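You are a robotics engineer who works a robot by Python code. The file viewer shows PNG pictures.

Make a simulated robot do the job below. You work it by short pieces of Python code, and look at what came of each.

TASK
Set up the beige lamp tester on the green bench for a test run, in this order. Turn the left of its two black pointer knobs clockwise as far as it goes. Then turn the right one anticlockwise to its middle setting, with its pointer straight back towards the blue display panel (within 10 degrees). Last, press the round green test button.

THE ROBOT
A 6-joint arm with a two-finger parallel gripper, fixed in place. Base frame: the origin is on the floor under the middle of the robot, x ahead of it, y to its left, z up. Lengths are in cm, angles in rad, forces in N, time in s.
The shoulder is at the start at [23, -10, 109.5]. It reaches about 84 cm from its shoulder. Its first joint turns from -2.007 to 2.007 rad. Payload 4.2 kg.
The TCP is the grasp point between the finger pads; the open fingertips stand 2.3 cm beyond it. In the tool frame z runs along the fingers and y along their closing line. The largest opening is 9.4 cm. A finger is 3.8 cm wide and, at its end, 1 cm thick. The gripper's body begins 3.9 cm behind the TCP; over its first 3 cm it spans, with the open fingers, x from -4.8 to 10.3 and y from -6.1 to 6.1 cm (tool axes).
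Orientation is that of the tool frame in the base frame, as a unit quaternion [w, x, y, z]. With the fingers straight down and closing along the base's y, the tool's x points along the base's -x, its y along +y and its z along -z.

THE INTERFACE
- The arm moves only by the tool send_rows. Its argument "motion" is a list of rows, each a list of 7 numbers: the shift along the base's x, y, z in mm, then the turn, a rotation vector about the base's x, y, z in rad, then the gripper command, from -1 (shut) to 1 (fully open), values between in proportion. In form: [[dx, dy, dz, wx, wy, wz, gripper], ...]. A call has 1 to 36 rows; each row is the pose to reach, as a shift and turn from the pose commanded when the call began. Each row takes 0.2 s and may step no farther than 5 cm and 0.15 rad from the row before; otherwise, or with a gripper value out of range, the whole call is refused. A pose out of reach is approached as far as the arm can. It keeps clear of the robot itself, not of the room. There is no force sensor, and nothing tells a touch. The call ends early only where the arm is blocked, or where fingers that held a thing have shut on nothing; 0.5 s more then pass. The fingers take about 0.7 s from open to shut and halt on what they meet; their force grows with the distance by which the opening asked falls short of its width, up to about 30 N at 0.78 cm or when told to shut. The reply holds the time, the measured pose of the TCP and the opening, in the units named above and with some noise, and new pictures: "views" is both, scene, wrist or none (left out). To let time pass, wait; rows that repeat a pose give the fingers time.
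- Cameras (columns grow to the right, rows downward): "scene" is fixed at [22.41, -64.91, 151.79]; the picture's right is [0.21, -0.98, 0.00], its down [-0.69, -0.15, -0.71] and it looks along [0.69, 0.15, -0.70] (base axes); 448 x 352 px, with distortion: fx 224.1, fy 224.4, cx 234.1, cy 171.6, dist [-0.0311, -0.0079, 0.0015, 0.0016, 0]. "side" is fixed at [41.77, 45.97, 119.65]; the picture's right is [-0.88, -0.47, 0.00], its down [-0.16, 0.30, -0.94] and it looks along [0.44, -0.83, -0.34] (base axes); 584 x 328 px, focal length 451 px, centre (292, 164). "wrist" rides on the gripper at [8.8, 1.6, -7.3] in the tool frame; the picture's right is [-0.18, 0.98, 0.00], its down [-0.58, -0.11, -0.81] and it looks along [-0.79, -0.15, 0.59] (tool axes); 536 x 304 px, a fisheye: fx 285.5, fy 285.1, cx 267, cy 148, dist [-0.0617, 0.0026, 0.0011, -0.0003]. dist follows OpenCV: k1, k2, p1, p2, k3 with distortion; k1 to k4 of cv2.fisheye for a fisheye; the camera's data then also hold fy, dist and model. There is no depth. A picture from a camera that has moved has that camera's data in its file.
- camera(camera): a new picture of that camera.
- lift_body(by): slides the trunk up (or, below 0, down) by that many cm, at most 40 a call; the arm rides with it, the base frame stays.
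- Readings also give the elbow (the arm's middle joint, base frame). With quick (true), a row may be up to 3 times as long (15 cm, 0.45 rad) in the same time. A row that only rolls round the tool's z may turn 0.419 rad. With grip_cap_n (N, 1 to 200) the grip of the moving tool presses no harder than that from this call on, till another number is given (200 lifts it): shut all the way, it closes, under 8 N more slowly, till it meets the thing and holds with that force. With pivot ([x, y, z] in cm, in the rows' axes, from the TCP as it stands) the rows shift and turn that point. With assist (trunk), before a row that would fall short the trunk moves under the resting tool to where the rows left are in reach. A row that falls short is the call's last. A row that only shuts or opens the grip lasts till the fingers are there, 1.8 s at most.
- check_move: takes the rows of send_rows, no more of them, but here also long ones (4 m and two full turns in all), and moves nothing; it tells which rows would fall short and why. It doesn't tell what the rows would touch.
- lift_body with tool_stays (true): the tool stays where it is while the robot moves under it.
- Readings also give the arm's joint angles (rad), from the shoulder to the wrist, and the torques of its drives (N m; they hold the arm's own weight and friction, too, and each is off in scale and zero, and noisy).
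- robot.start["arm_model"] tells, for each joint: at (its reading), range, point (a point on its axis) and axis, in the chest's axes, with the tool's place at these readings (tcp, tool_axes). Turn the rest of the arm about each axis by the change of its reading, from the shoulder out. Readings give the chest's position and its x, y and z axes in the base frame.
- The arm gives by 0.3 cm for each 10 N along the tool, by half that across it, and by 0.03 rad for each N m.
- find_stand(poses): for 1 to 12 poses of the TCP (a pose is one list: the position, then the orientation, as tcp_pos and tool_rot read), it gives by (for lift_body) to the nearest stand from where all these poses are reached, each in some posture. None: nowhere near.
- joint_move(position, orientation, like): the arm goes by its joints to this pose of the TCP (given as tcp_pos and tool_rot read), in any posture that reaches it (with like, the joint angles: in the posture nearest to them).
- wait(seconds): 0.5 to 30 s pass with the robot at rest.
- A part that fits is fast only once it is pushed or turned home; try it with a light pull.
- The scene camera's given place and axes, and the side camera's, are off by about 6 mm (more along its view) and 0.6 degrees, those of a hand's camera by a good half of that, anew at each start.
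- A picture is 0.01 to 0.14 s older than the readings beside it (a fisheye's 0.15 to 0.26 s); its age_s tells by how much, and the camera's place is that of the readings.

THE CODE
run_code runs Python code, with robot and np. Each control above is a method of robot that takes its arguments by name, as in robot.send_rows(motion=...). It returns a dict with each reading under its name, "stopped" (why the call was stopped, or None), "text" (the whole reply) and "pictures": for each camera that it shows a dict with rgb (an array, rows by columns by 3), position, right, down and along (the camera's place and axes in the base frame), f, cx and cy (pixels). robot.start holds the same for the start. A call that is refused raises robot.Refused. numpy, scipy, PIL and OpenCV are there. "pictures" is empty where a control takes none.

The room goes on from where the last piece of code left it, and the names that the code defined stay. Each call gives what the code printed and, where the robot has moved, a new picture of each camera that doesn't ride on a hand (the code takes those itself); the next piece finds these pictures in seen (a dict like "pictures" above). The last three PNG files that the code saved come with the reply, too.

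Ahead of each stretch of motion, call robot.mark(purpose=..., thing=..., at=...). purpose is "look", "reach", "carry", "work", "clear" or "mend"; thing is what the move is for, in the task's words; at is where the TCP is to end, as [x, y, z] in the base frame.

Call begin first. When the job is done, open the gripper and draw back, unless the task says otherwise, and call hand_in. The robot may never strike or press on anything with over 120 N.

Request:
begin()

```text
The code runs in /workdir/runs/start0.
time: 0.0
tcp_pos: [56.65, -20.82, 99.6]
tool_rot: [0.0, 0.0, 1.0, 0.0]
finger_gap: 9.38
joint angles: [0.311, 0.344, 0.0, 2.217, 0.0, 0.581, -0.311]
joint torques: [-0.26, -14.84, -0.59, -5.91, -0.02, -0.02, -0.05]
elbow: [37.52, -14.46, 141.02]
trunk travel left (down, up): [-69.0, 30.0]
chest position: [23.07, 0.0, 109.56]
chest axes: [[1.0, 0.0, -0.0001], [0.0, 1.0, 0.0001], [0.0001, -0.0001, 1.0]]
at 0 s; pictures: scene, side
```

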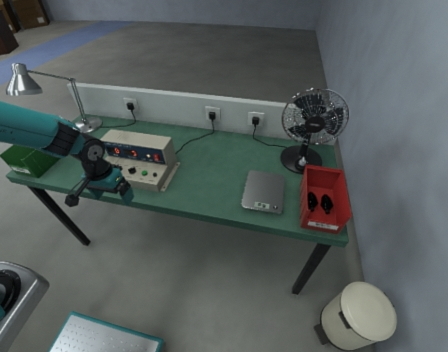

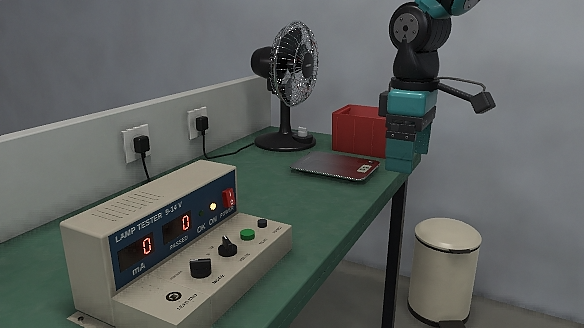

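```python
import cv2, json
from PIL import Image
print({k:v for k,v in robot.start.items() if k not in('pictures',)})
P={}
for c in ['scene','side','wrist']:
    r=robot.camera(camera=c)
    p=r['pictures'][c]; P[c]=p
    print(c,{k:v for k,v in p.items() if k!='rgb'})
def crop(p,box,s,name):
    im=Image.fromarray(np.asarray(p['rgb']).astype(np.uint8)).crop(box)
    im=im.resize((im.width*s,im.height*s),Image.BICUBIC); im.save(name)
crop(P['side'],(140,190,310,328),7,'a.png')
crop(P['scene'],(80,120,200,210),9,'b.png')
crop(P['wrist'],(0,0,536,304),2,'c.png')
```

```text
{'stopped': None, 'text': 'time: 0.0\ntcp_pos: [56.65, -20.82, 99.6]\ntool_rot: [0.0, 0.0, 1.0, 0.0]\nfinger_gap: 9.38\njoint angles: [0.311, 0.344, 0.0, 2.217, 0.0, 0.581, -0.311]\njoint torques: [-0.26, -14.84, -0.59, -5.91, -0.02, -0.02, -0.05]\nelbow: [37.52, -14.46, 141.02]\ntrunk travel left (down, up): [-69.0, 30.0]\nchest position: [23.07, 0.0, 109.56]\nchest axes: [[1.0, 0.0, -0.0001], [0.0, 1.0, 0.0001], [0.0001, -0.0001, 1.0]]', 'time': 0.0, 'tcp_pos': [56.65, -20.82, 99.6], 'tool_rot': [0.0, 0.0, 1.0, 0.0], 'finger_gap': 9.38, 'joint angles': [0.311, 0.344, 0.0, 2.217, 0.0, 0.581, -0.311], 'joint torques': [-0.26, -14.84, -0.59, -5.91, -0.02, -0.02, -0.05], 'elbow': [37.52, -14.46, 141.02], 'trunk travel left (down, up)': [-69.0, 30.0], 'chest position': [23.07, 0.0, 109.56], 'chest axes': [[1.0, 0.0, -0.0001], [0.0, 1.0, 0.0001], [0.0001, -0.0001, 1.0]], 'arm_model': {'at': [0.31032, 0.34366, 0.0, 2.21674, 0.0, 0.58137, -0.31032], 'range': [[-1.95477, 1.95477], [-0.31416, 2.70526], [0.0, 0.0], [0.03491, 2.56563], [-1.46608, 1.46608], [-2.00713, 2.00713], [-3.00197, 3.00197]], 'point': [[-0.01, -9.99, -9.99], [-0.01, -9.99, 0.01], [3.36, -11.07, 9.89], [14.49, -14.64, 31.71], [29.64, -19.49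, 14.15], [33.61, -20.77, 7.8], [33.61, -20.77, 0.8]], 'axis': [[0.0001, -0.0001, -1.0], [0.3053, 0.9523, -0.0001], [0.0, 0.0, 0.0], [0.3053, 0.9523, -0.0001], [-0.7958, 0.2551, -0.5492], [0.3053, 0.9523, 0.0], [0.0, 0.0, -1.0]], 'slides': [False, False, False, False, False, False, False], 'tcp': [33.61, -20.77, -9.9], 'tool_axes': [[-1.0, 0.0, 0.0], [0.0, 1.0, 0.0], [0.0, 0.0, -1.0]]}}
scene {'position': array([ 22.41, -64.91, 151.79]), 'right': array([ 0.209 , -0.9779,  0.    ]), 'down': array([-0.6894, -0.1473, -0.7093]), 'along': array([ 0.6936,  0.1482, -0.705 ]), 'f': 224.1, 'cx': 234.1, 'cy': 171.6, 'fy': 224.4, 'dist': array([-0.0311, -0.0079,  0.0015,  0.0016,  0.    ]), 'model': 'radial', 'age_s': 0.094}
side {'position': array([ 41.77,  45.97, 119.65]), 'right': array([-0.8817, -0.4719,  0.    ]), 'down': array([-0.1589,  0.297 , -0.9416]), 'along': array([ 0.4443, -0.8301, -0.3368]), 'f': 450.6, 'cx': 292.0, 'cy': 164.0, 'age_s': 0.081}
wrist {'position': array([ 47.93, -19.11, 106.96]), 'right': array([1.839e-01, 9.829e-01, 4.000e-04]), 'down': array([ 0.5825, -0.1093,  0.8054]), 'along': array([ 0.7918, -0.1479, -0.5927]), 'f': 285.5, 'cx': 267.0, 'cy': 148.0, 'fy': 285.1, 'dist': array([-0.0617,  0.0026,  0.0011, -0.0003]), 'model': 'fisheye', 'age_s': 0.237}
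at 0 s; pictures: a.png, b.png, c.png
```

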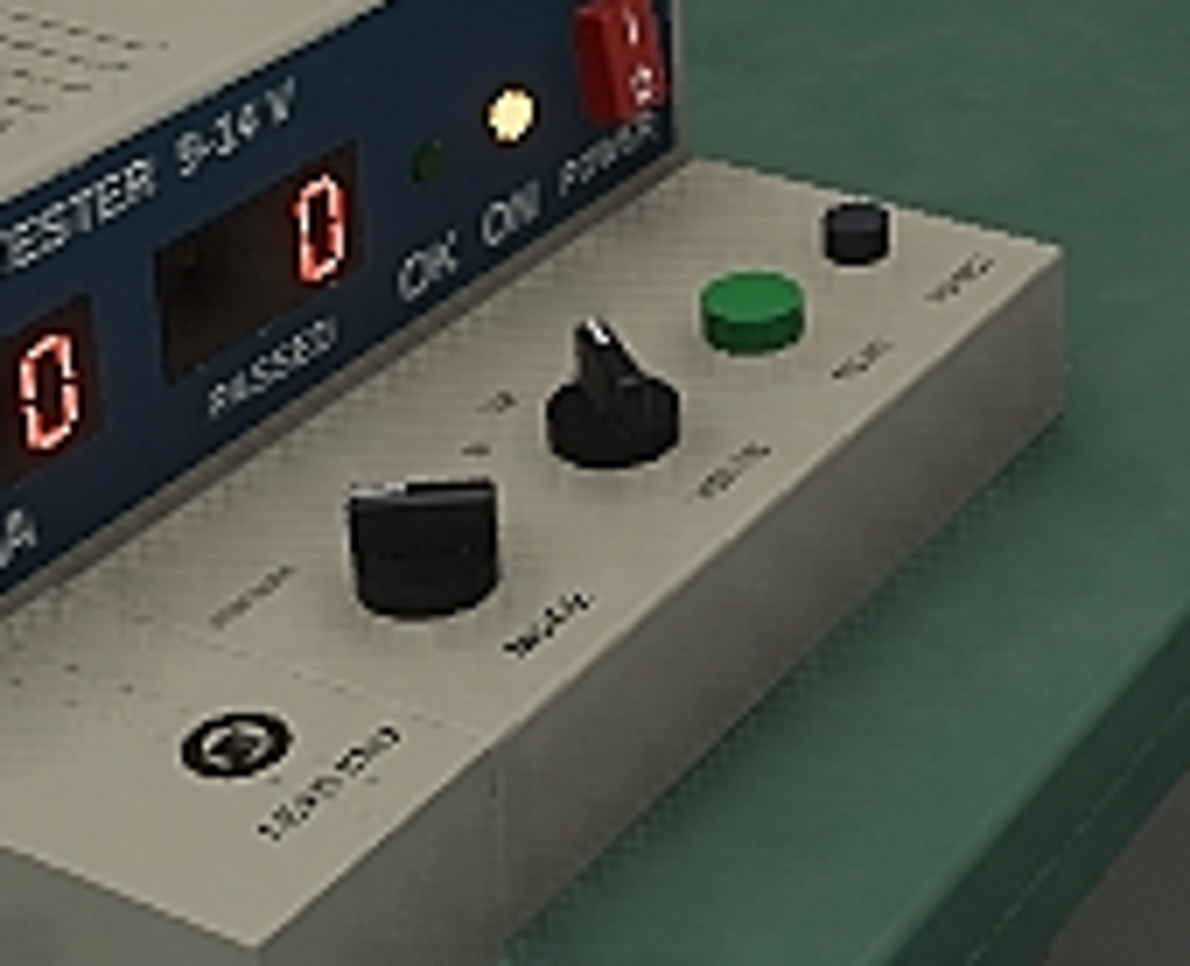

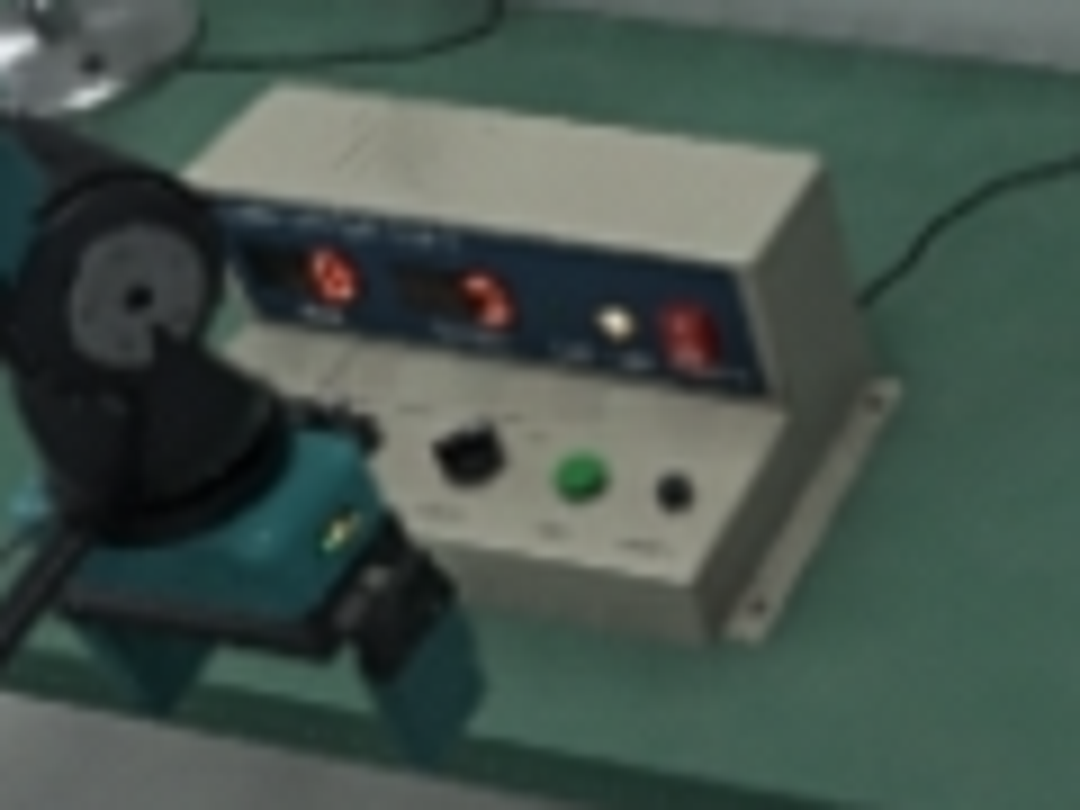

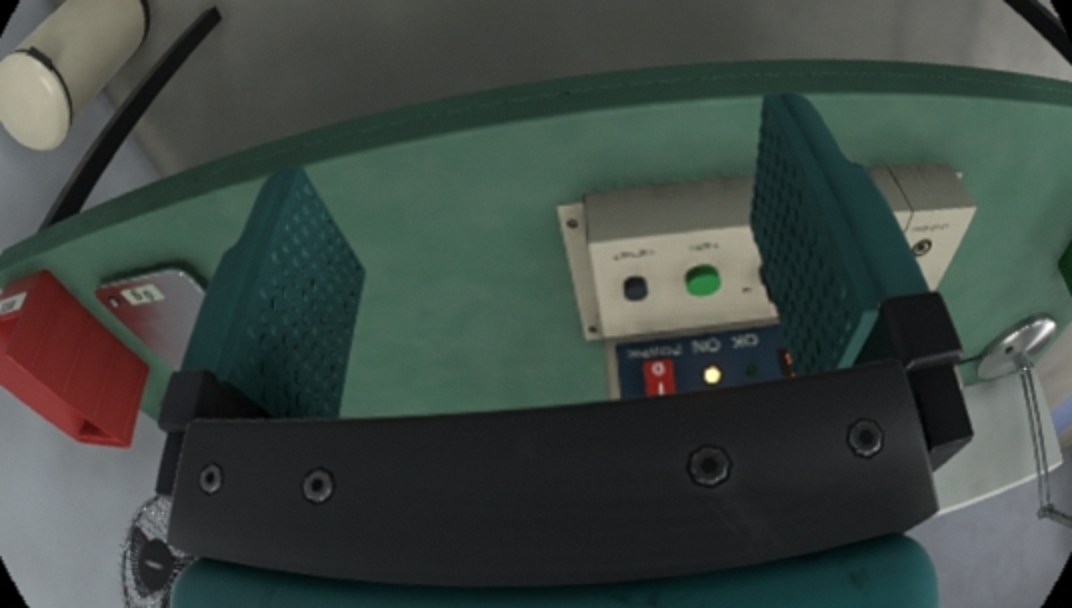

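```python
from scipy.spatial.transform import Rotation as Rot
def KD(p):
    return np.array([[p['f'],0,p['cx']],[0,p.get('fy',p['f']),p['cy']],[0,0,1.]])
def ray(p,uv):
    uv=np.array(uv,float).reshape(1,1,2); K=KD(p); m=p.get('model')
    if m=='fisheye': n=cv2.fisheye.undistortPoints(uv,K,np.array(p['dist'],float)).ravel()
    elif m=='radial': n=cv2.undistortPoints(uv,K,np.array(p['dist'],float)).ravel()
    else: n=np.array([(uv[0,0,0]-p['cx'])/p['f'],(uv[0,0,1]-p['cy'])/p['f']])
    d=n[0]*p['right']+n[1]*p['down']+p['along']
    return np.array(p['position'],float),d/np.linalg.norm(d)
def proj(p,X):
    X=np.atleast_2d(np.array(X,float))-p['position']
    C=np.stack([X@p['right'],X@p['down'],X@p['along']],1); K=KD(p); m=p.get('model')
    if m=='fisheye': return cv2.fisheye.projectPoints(C.reshape(-1,1,3),np.zeros(3),np.zeros(3),K,np.array(p['dist'],float))[0].reshape(-1,2)
    return cv2.projectPoints(C.reshape(-1,1,3),np.zeros(3),np.zeros(3),K,np.array(p['dist'],float) if m=='radial' else np.zeros(5))[0].reshape(-1,2)
def tri(obs):
    A=np.zeros((3,3));b=np.zeros(3)
    for p,uv in obs:
        o,d=ray(p,uv);M=np.eye(3)-np.outer(d,d);A+=M;b+=M@o
    X=np.linalg.solve(A,b)
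    return X,[np.round(proj(p,X)[0]-uv,1) for p,uv in obs]
def onz(p,uv,z):
    o,d=ray(p,uv);return o+d*(z-o[2])/d[2]
sd=lambda x,y:(P['side'],np.array([140+x/7-.5,190+y/7-.5]))
sc=lambda x,y:(P['scene'],np.array([80+x/9-.5,120+y/9-.5]))
wr=lambda x,y:(P['wrist'],np.array([x/2-.5,y/2-.5]))
F={'green':[sd(752,295),sc(582,471),wr(704,283)],'black':[sd(857,215),sc(674,487),wr(636,290)],
'FR':[sd(1062,247),sc(693,583),wr(588,243)],'BR':[sd(690,157),sc(783,408),wr(603,340)],
'FL':[sd(257,945),wr(975,207)],'jack':[sd(236,745),wr(921,247)],'led':[sd(511,114),sc(616,321),wr(712,375)],
'rknob':[sd(612,405),sc(470,455)],'FRbottom':[sd(1062,420),sc(705,645),wr(584,196)]}
for k,o in F.items():
    X,e=tri(o);print(k,np.round(X,2),e)
crop(P['side'],(40,140,320,328),4,'a.png')
crop(P['side'],(350,0,520,190),5,'b.png')
```

```text
green [ 81.83 -12.19  82.29] [array([-0. , -1.5]), array([1.1, 1.1]), array([3.9, 1. ])]
black [ 81.76 -17.22  82.31] [array([ 0.5, -1.6]), array([1.2, 1.1]), array([4.7, 1.1])]
FR [ 77.16 -20.16  81.19] [array([ 0.8, -1.8]), array([1.3, 0.9]), array([5.3, 0.5])]
BR [ 88.81 -19.87  81.61] [array([ 0.9, -3.1]), array([1.7, 1. ]), array([ 6.2, -0.8])]
FL [76.93 11.45 81.16] [array([0. , 0.1]), array([-0. ,  0.1])]
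jack [81.42  7.05 81.14] [array([-0.1, -0.1]), array([-0. , -0.1])]
led [ 88.68 -11.68  86.15] [array([-0.2, -2.5]), array([1.2, 1. ]), array([ 3.8, -0.6])]
rknob [81.63 -5.69 82.51] [array([-1.3, -1.4]), array([-0.1,  0.7])]
FRbottom [ 77.04 -19.83  76.51] [array([ 0.5, -3.3]), array([1.7, 1.3]), array([ 7. , -0.4])]
at 0 s; pictures: a.png, b.png
```

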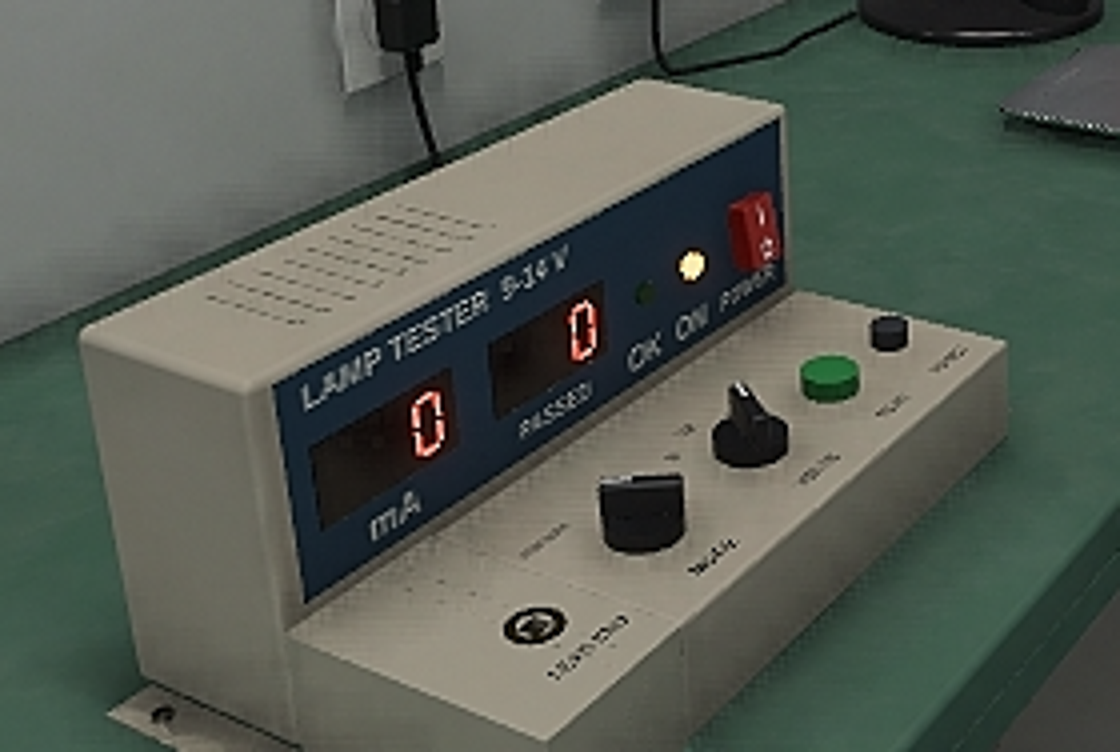

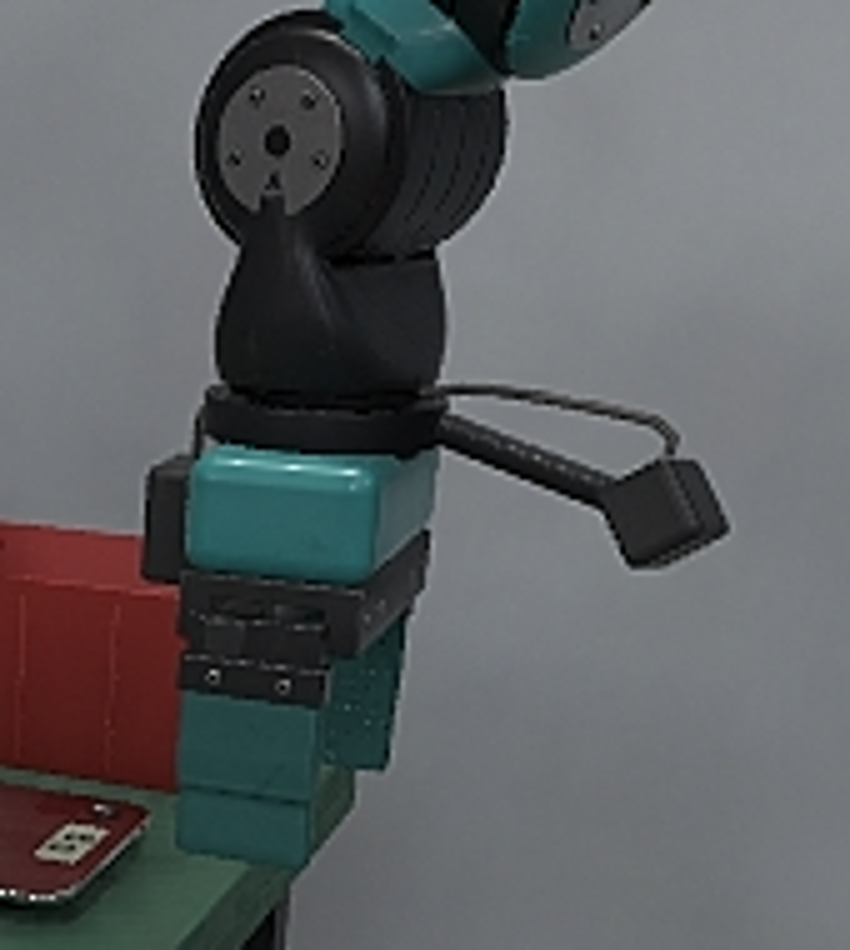

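```python
def avg(c,n=8):
    ps=[robot.camera(camera=c)['pictures'][c] for _ in range(n)]
    p=dict(ps[-1]);p['rgb']=np.mean([np.asarray(q['rgb'],float) for q in ps],0)
    for k in ['position','right','down','along']: p[k]=np.mean([q[k] for q in ps],0)
    return p
def crop(p,box,s,name,gamma=1.0,pts=None,lines=None):
    a=255*(np.clip(np.asarray(p['rgb'],float),0,255)/255)**gamma
    im=Image.fromarray(a.astype(np.uint8)).crop(box)
    im=np.array(im.resize((im.width*s,im.height*s),Image.BICUBIC))
    t=lambda uv:(int(round((uv[0]+.5-box[0])*s)),int(round((uv[1]+.5-box[1])*s)))
    if pts is not None:
        for uv in proj(p,pts): cv2.circle(im,t(uv),3,(255,0,0),-1)
    if lines is not None:
        for L in lines:
            uv=proj(p,L)
            for i in range(len(uv)-1): cv2.line(im,t(uv[i]),t(uv[i+1]),(255,255,0),1,cv2.LINE_AA)
    Image.fromarray(im).save(name)
A0={c:avg(c) for c in ['scene','side','wrist']}
crop(A0['side'],(170,222,260,290),13,'a.png',0.6)
crop(A0['scene'],(60,135,170,215),10,'b.png',0.6)
crop(A0['wrist'],(268,30,536,230),4,'c.png',0.7)
s4=lambda x,y:(P['side'],np.array([40+x/4-.5,140+y/4-.5]))
print('top front right',tri([s4(783,107),sc(752,265)]))
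for n,q in [('FL',sd(257,945)),('FR',sd(1062,247)),('BR',sd(690,157)),('BL',s4(290,632))]: print(n,onz(*q,81.2))
print(robot.camera(camera='side')['text'])
```

```text
top front right (array([ 89.09500012, -19.38466781,  90.84620261]), [array([-1. , -1.2]), array([0. , 0.7])])
FL [76.90643967 11.47477003 81.2       ]
FR [ 76.952193  -19.4543276  81.2      ]
BR [ 88.66469957 -19.3254048   81.2       ]
BL [88.56624101 11.4020762  81.2       ]
taken
at 0 s; pictures: a.png, b.png, c.png
```

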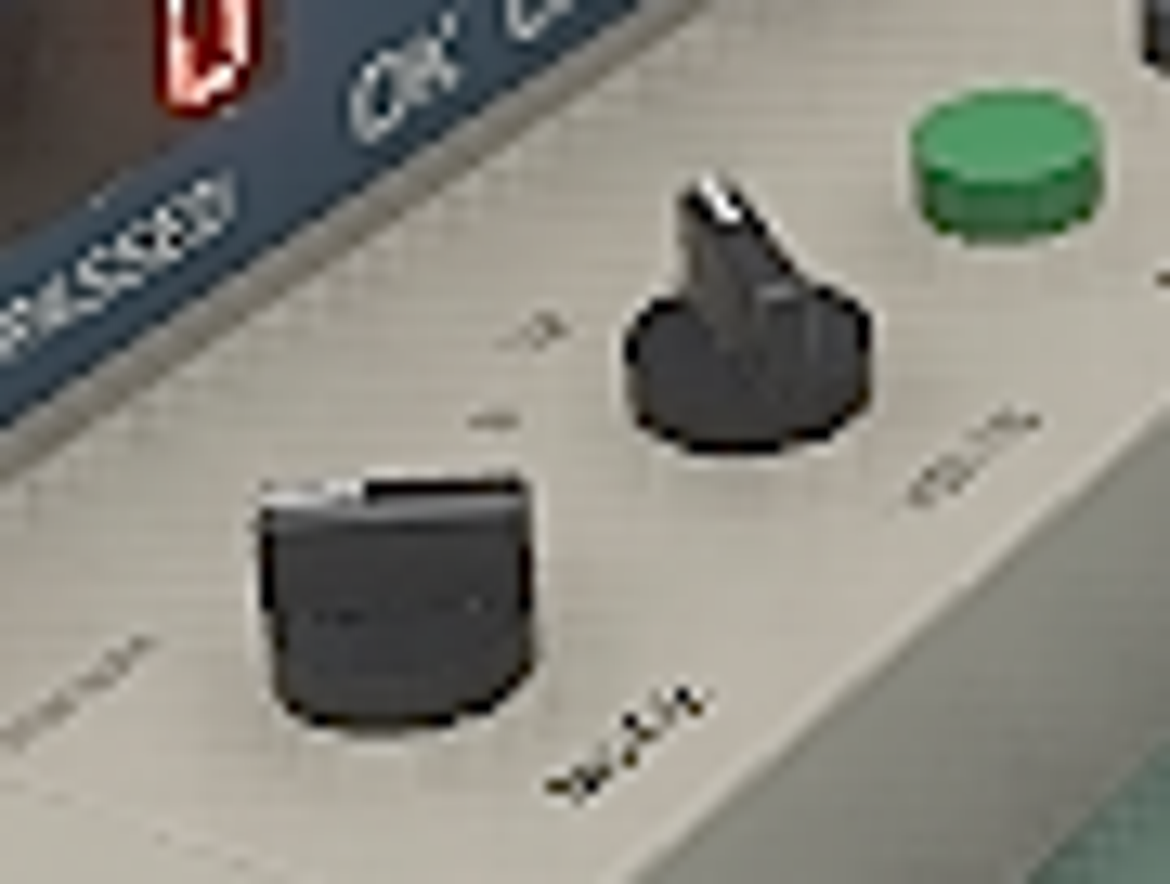

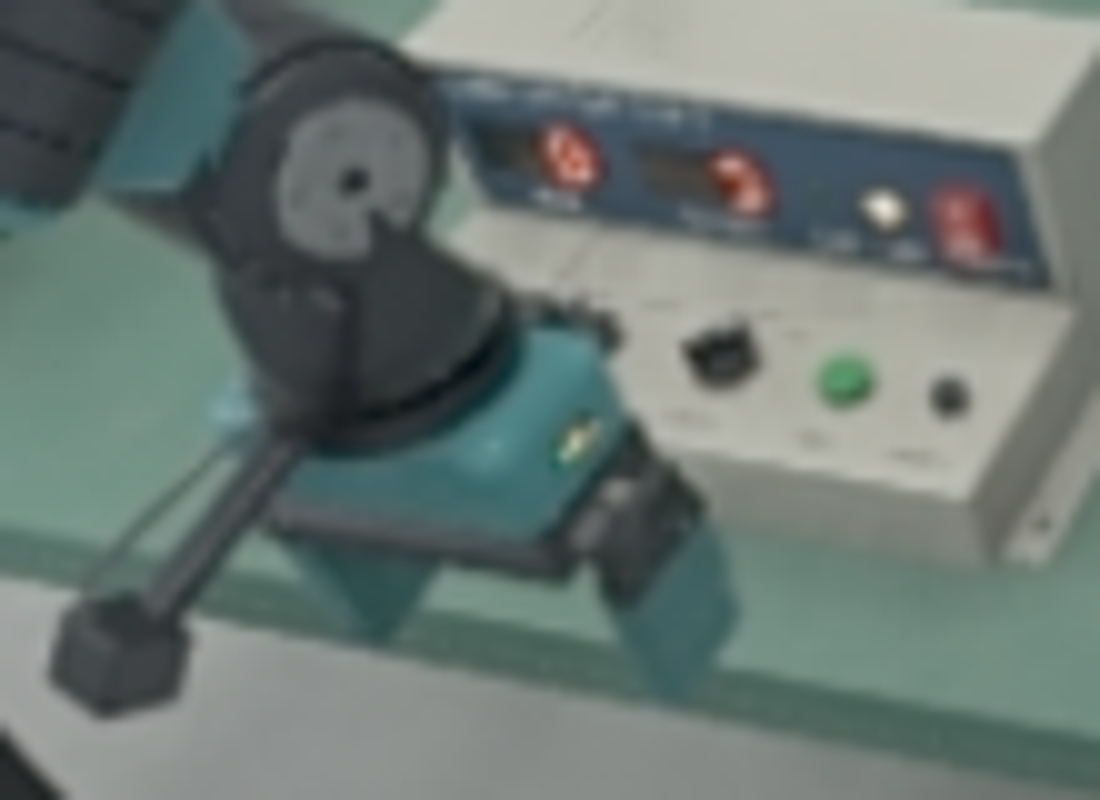

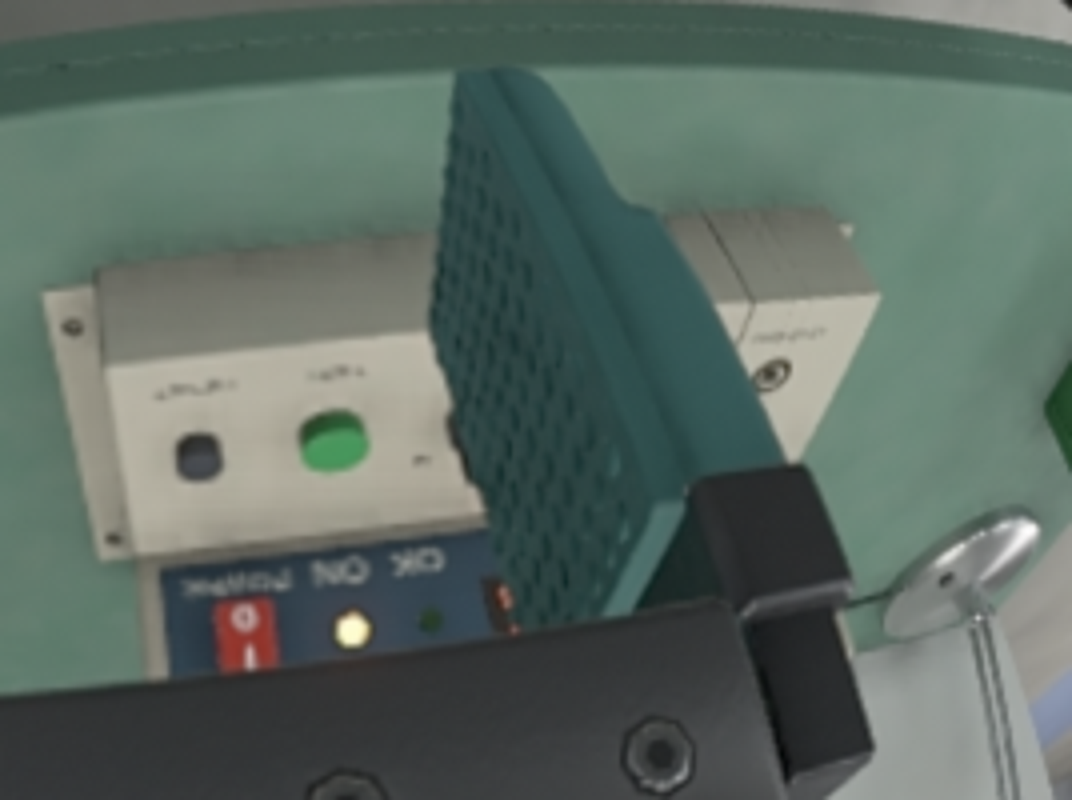

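```python
s13=lambda x,y:(A0['side'],np.array([170+x/13-.5,222+y/13-.5]))
for z in [83.0,83.3,83.6,83.9]:
    a=onz(*s13(258,503),z);b=onz(*s13(528,490),z)
    c=onz(*s13(703,182),z);d=onz(*s13(785,290),z)
    print(z,'L',((a+b)/2).round(2),np.linalg.norm(a-b).round(2),np.degrees(np.arctan2(*(a-b)[[1,0]])).round(1),'R',((c+d)/2).round(2),np.linalg.norm(c-d).round(2),np.degrees(np.arctan2(*(c-d)[[1,0]])).round(1))
def circ(c,r,z): 
    t=np.linspace(0,2*np.pi,40);return np.stack([c[0]+r*np.cos(t),c[1]+r*np.sin(t),z+0*t],1)
def knob(c,ang,z0,r=1.5,hs=0.6,h=2.3,L=1.5,w=0.33):
    u=np.array([np.cos(np.radians(ang)),np.sin(np.radians(ang)),0]);v=np.array([-u[1],u[0],0]);C=np.array([c[0],c[1],z0+h])
    top=np.array([C+L*u+w*v,C+L*u-w*v,C-L*u-w*v,C-L*u+w*v,C+L*u+w*v])
    return [circ(c,r,z0),circ(c,r,z0+hs),top]
print(onz(*s13(395,730),81.2),onz(*s13(745,455),81.2),onz(*s13(1008,240),81.2))
crop(A0['side'],(170,222,260,290),13,'a.png',0.6,lines=knob((81.45,1.1),40,81.2)+knob((81.45,-5.4),-40,81.2)+[circ((81.45,-11.4),1.2,82.1),circ((81.45,-11.4),1.2,81.2)])
T=np.array([56.68,-20.77,99.66]);R0=np.diag([-1.,1,-1])
def rect(x0,x1,y0,y1,z): return np.array([[x0,y0,z],[x1,y0,z],[x1,y1,z],[x0,y1,z],[x0,y0,z]])@R0.T+T
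crop(A0['side'],(370,50,510,185),7,'b.png',0.7,lines=[rect(-1.9,1.9,4.7,5.7,2.3),rect(-1.9,1.9,-5.7,-4.7,2.3),rect(-4.8,3,-6.1,6.1,-3.9),rect(-4.8,3,-6.1,6.1,-6.9)])
```

```text
83.0 L [82.13  0.19 83.  ] 3.11 33.4 R [82.18 -6.77 83.  ] 3.1 -34.7
83.3 L [81.8   0.57 83.3 ] 3.08 33.4 R [81.85 -6.33 83.3 ] 3.08 -34.7
83.6 L [81.47  0.94 83.6 ] 3.05 33.4 R [81.52 -5.9  83.6 ] 3.05 -34.7
83.9 L [81.14  1.32 83.9 ] 3.03 33.4 R [81.19 -5.47 83.9 ] 3.02 -34.7
[80.90074281  1.86790489 81.2       ] [80.8837408  -4.86625786 81.2       ] [ 80.99255869 -10.90150592  81.2       ]
at 0 s; pictures: a.png, b.png
```

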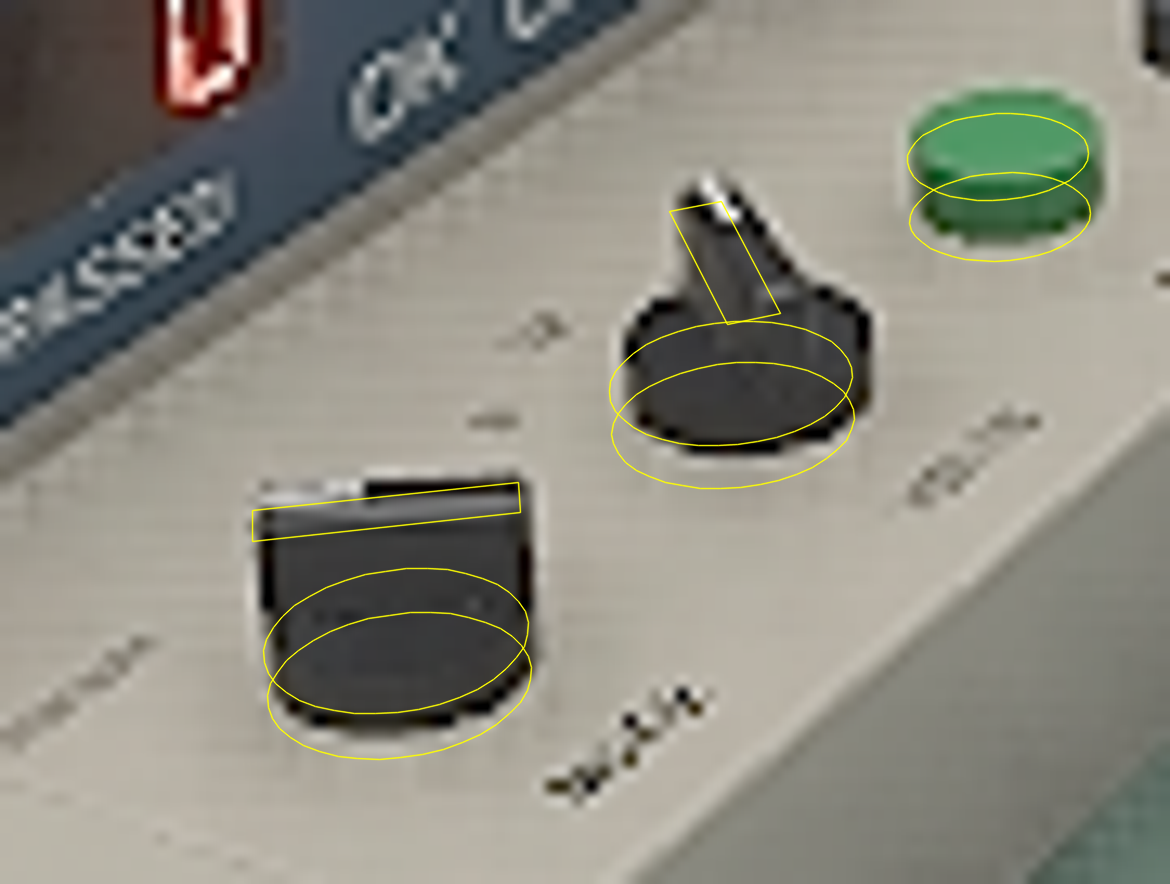

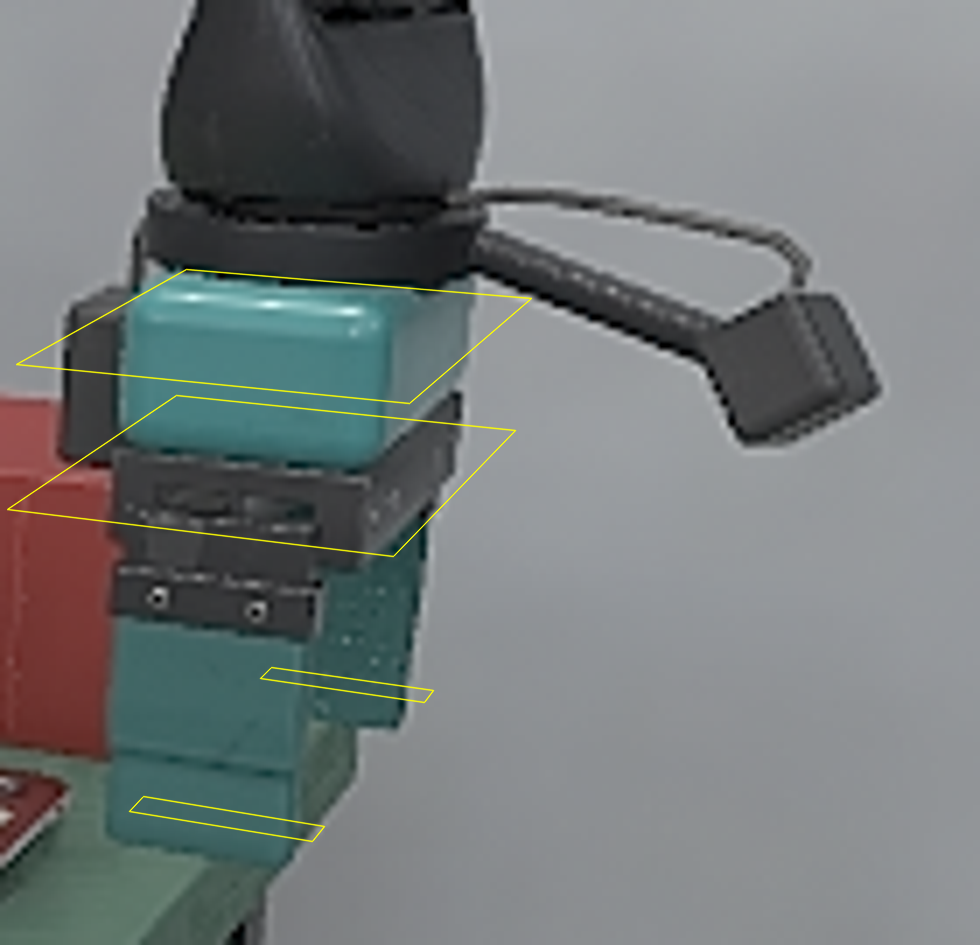

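```python
cmd={'p':np.array([56.66,-20.80,99.62]),'yaw':0.0,'g':1.0}
gv=lambda gap:float(np.clip(2*gap/9.4-1,-1,1))
def mkrows(ps,yaws,gs):
    return [[*((np.array(p)-cmd['p'])*10).tolist(),0,0,float(np.radians(y-cmd['yaw'])),float(g)] for p,y,g in zip(ps,yaws,gs)]
def toolR(r):
    q=r['tool_rot'];return Rot.from_quat([q[1],q[2],q[3],q[0]]).as_matrix()
def yawof(r):
    R=toolR(r);return np.degrees(np.arctan2(-R[1,0],-R[0,0]))
def show(r):
    print('t',r['time'],'stop',r['stopped'],'tcp',r['tcp_pos'],'yaw %.2f'%yawof(r),'z-axis',toolR(r)[:,2].round(3),'gap',r['finger_gap'],'\n  q',r['joint angles'],'tau',r['joint torques'])
def send(ps,yaws,gs,**k):
    r=robot.send_rows(motion=mkrows(ps,yaws,gs),**k)
    cmd.update(p=np.array(ps[-1],float),yaw=float(yaws[-1]),g=float(gs[-1]));show(r);return r
def line(p,yaw,g,n):
    t=np.arange(1,n+1)/n;s=3*t**2-2*t**3
    return [cmd['p']+(np.array(p)-cmd['p'])*a for a in s],[cmd['yaw']+(yaw-cmd['yaw'])*a for a in s],[cmd['g']+(g-cmd['g'])*a for a in s]
tgt=[80.9,0.3,91.3]
L=line(tgt,35,gv(3.6),13)
print(robot.check_move(motion=mkrows(*L))['text'])
robot.mark(purpose='reach',thing='left black pointer knob',at=[81.7,0.9,84.8])
r1=send(*L)
A1={c:avg(c) for c in ['scene','side','wrist']}
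crop(A1['wrist'],(0,0,536,304),2,'a.png',0.8)
crop(A1['wrist'],(150,0,400,130),5,'b.png',0.6)
crop(A1['side'],(120,100,300,300),5,'c.png',0.7)
```

```text
every row is in reach
t 3.0 stop None tcp [80.76, 0.25, 91.24] yaw 34.80 z-axis [-0.002 -0.001 -1.   ] gap 3.7 
  q [-0.176, 1.023, 0.0, 1.19, 0.0, 0.93, -0.433] tau [-0.28, -26.72, -0.58, -7.38, -0.11, -0.06, -0.05]
at 3 s; pictures: scene, side, a.png, b.png, c.png
```

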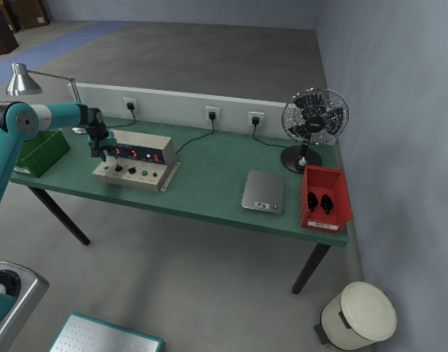

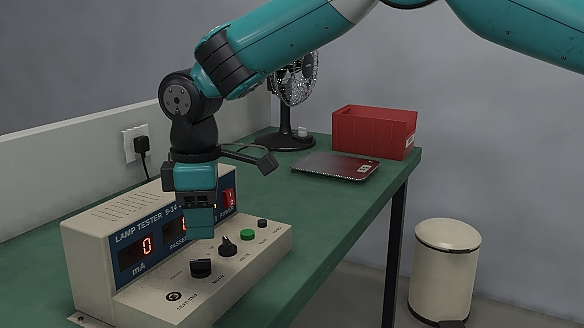

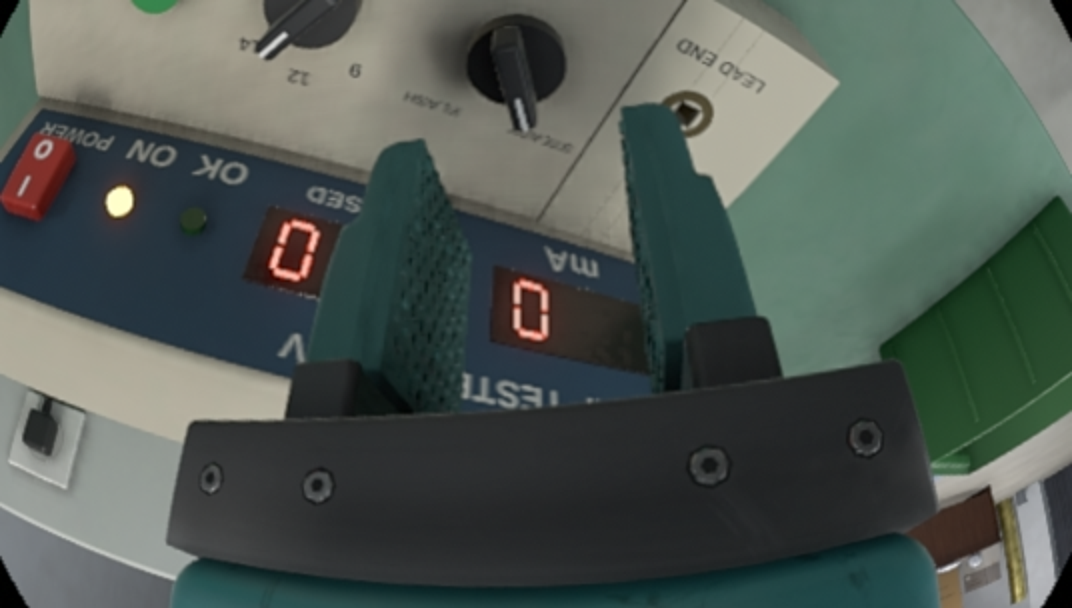

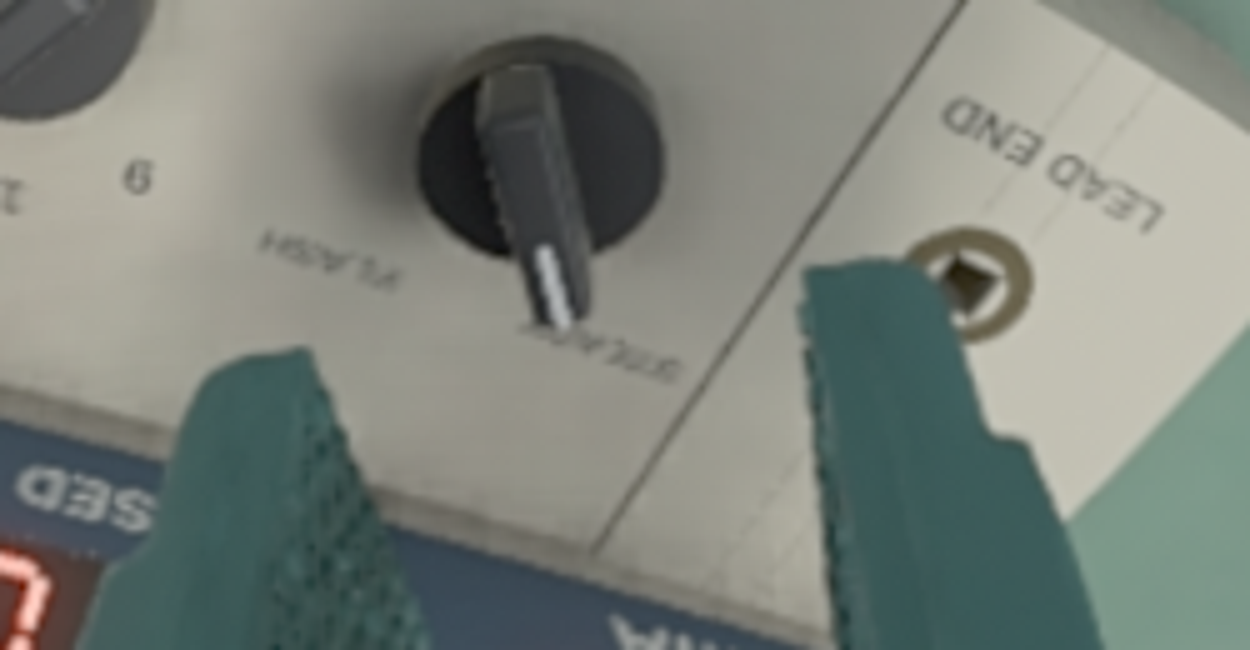

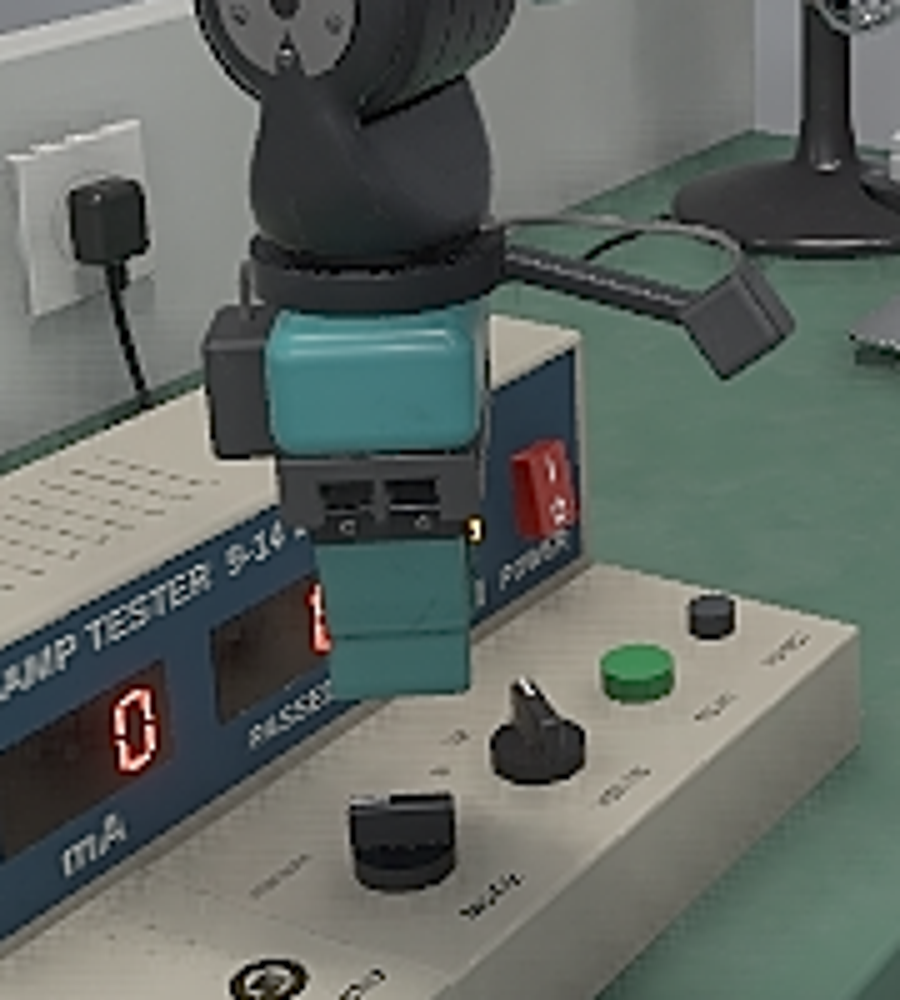

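```python
crop(A1['wrist'],(0,0,240,180),5,'a.png',0.6)
crop(A1['wrist'],(230,0,470,180),5,'b.png',0.6)
crop(A1['scene'],(80,120,190,200),11,'c.png',0.7)
print({k:v for k,v in A1['wrist'].items() if k!='rgb'})
rr=robot.camera(camera='wrist');print([k for k in rr]); print({k:v for k,v in rr['pictures']['wrist'].items() if k!='rgb'})
print({k:v for k,v in A0['wrist'].items() if k!='rgb'})
print(r1['text'])
```

```text
{'position': array([72.78, -3.42, 98.44]), 'right': array([-0.4128,  0.9108,  0.001 ]), 'down': array([0.5395, 0.2436, 0.8059]), 'along': array([ 0.7338,  0.3332, -0.592 ]), 'f': 285.5, 'cx': 267.0, 'cy': 148.0, 'fy': 285.1, 'dist': array([-0.0617,  0.0026,  0.0011, -0.0003]), 'model': 'fisheye', 'age_s': 0.248}
['stopped', 'text', 'taken', 'pictures']
{'position': array([72.78, -3.42, 98.44]), 'right': array([-0.4128,  0.9108,  0.001 ]), 'down': array([0.5395, 0.2436, 0.8059]), 'along': array([ 0.7338,  0.3332, -0.592 ]), 'f': 285.5, 'cx': 267.0, 'cy': 148.0, 'fy': 285.1, 'dist': array([-0.0617,  0.0026,  0.0011, -0.0003]), 'model': 'fisheye', 'age_s': 0.248}
{'position': array([ 47.93, -19.11, 106.96]), 'right': array([1.839e-01, 9.829e-01, 4.000e-04]), 'down': array([ 0.5825, -0.1093,  0.8054]), 'along': array([ 0.7918, -0.1479, -0.5927]), 'f': 285.5, 'cx': 267.0, 'cy': 148.0, 'fy': 285.1, 'dist': array([-0.0617,  0.0026,  0.0011, -0.0003]), 'model': 'fisheye', 'age_s': 0.237}
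time: 3.0
tcp_pos: [80.76, 0.25, 91.24]
tool_rot: [-0.001, -0.299, 0.954, 0.0]
finger_gap: 3.7
joint angles: [-0.176, 1.023, 0.0, 1.19, 0.0, 0.93, -0.433]
joint torques: [-0.28, -26.72, -0.58, -7.38, -0.11, -0.06, -0.05]
elbow: [54.53, -4.4, 124.52]
joints allow a turn about the tool's z of: [3.316, -2.443]
trunk travel left (down, up): [-69.0, 30.0]
chest position: [23.07, 0.01, 109.56]
chest axes: [[1.0, 0.0, -0.0001], [0.0, 1.0, 0.0], [0.0001, 0.0, 1.0]]
at 3 s; pictures: a.png, b.png, c.png
```

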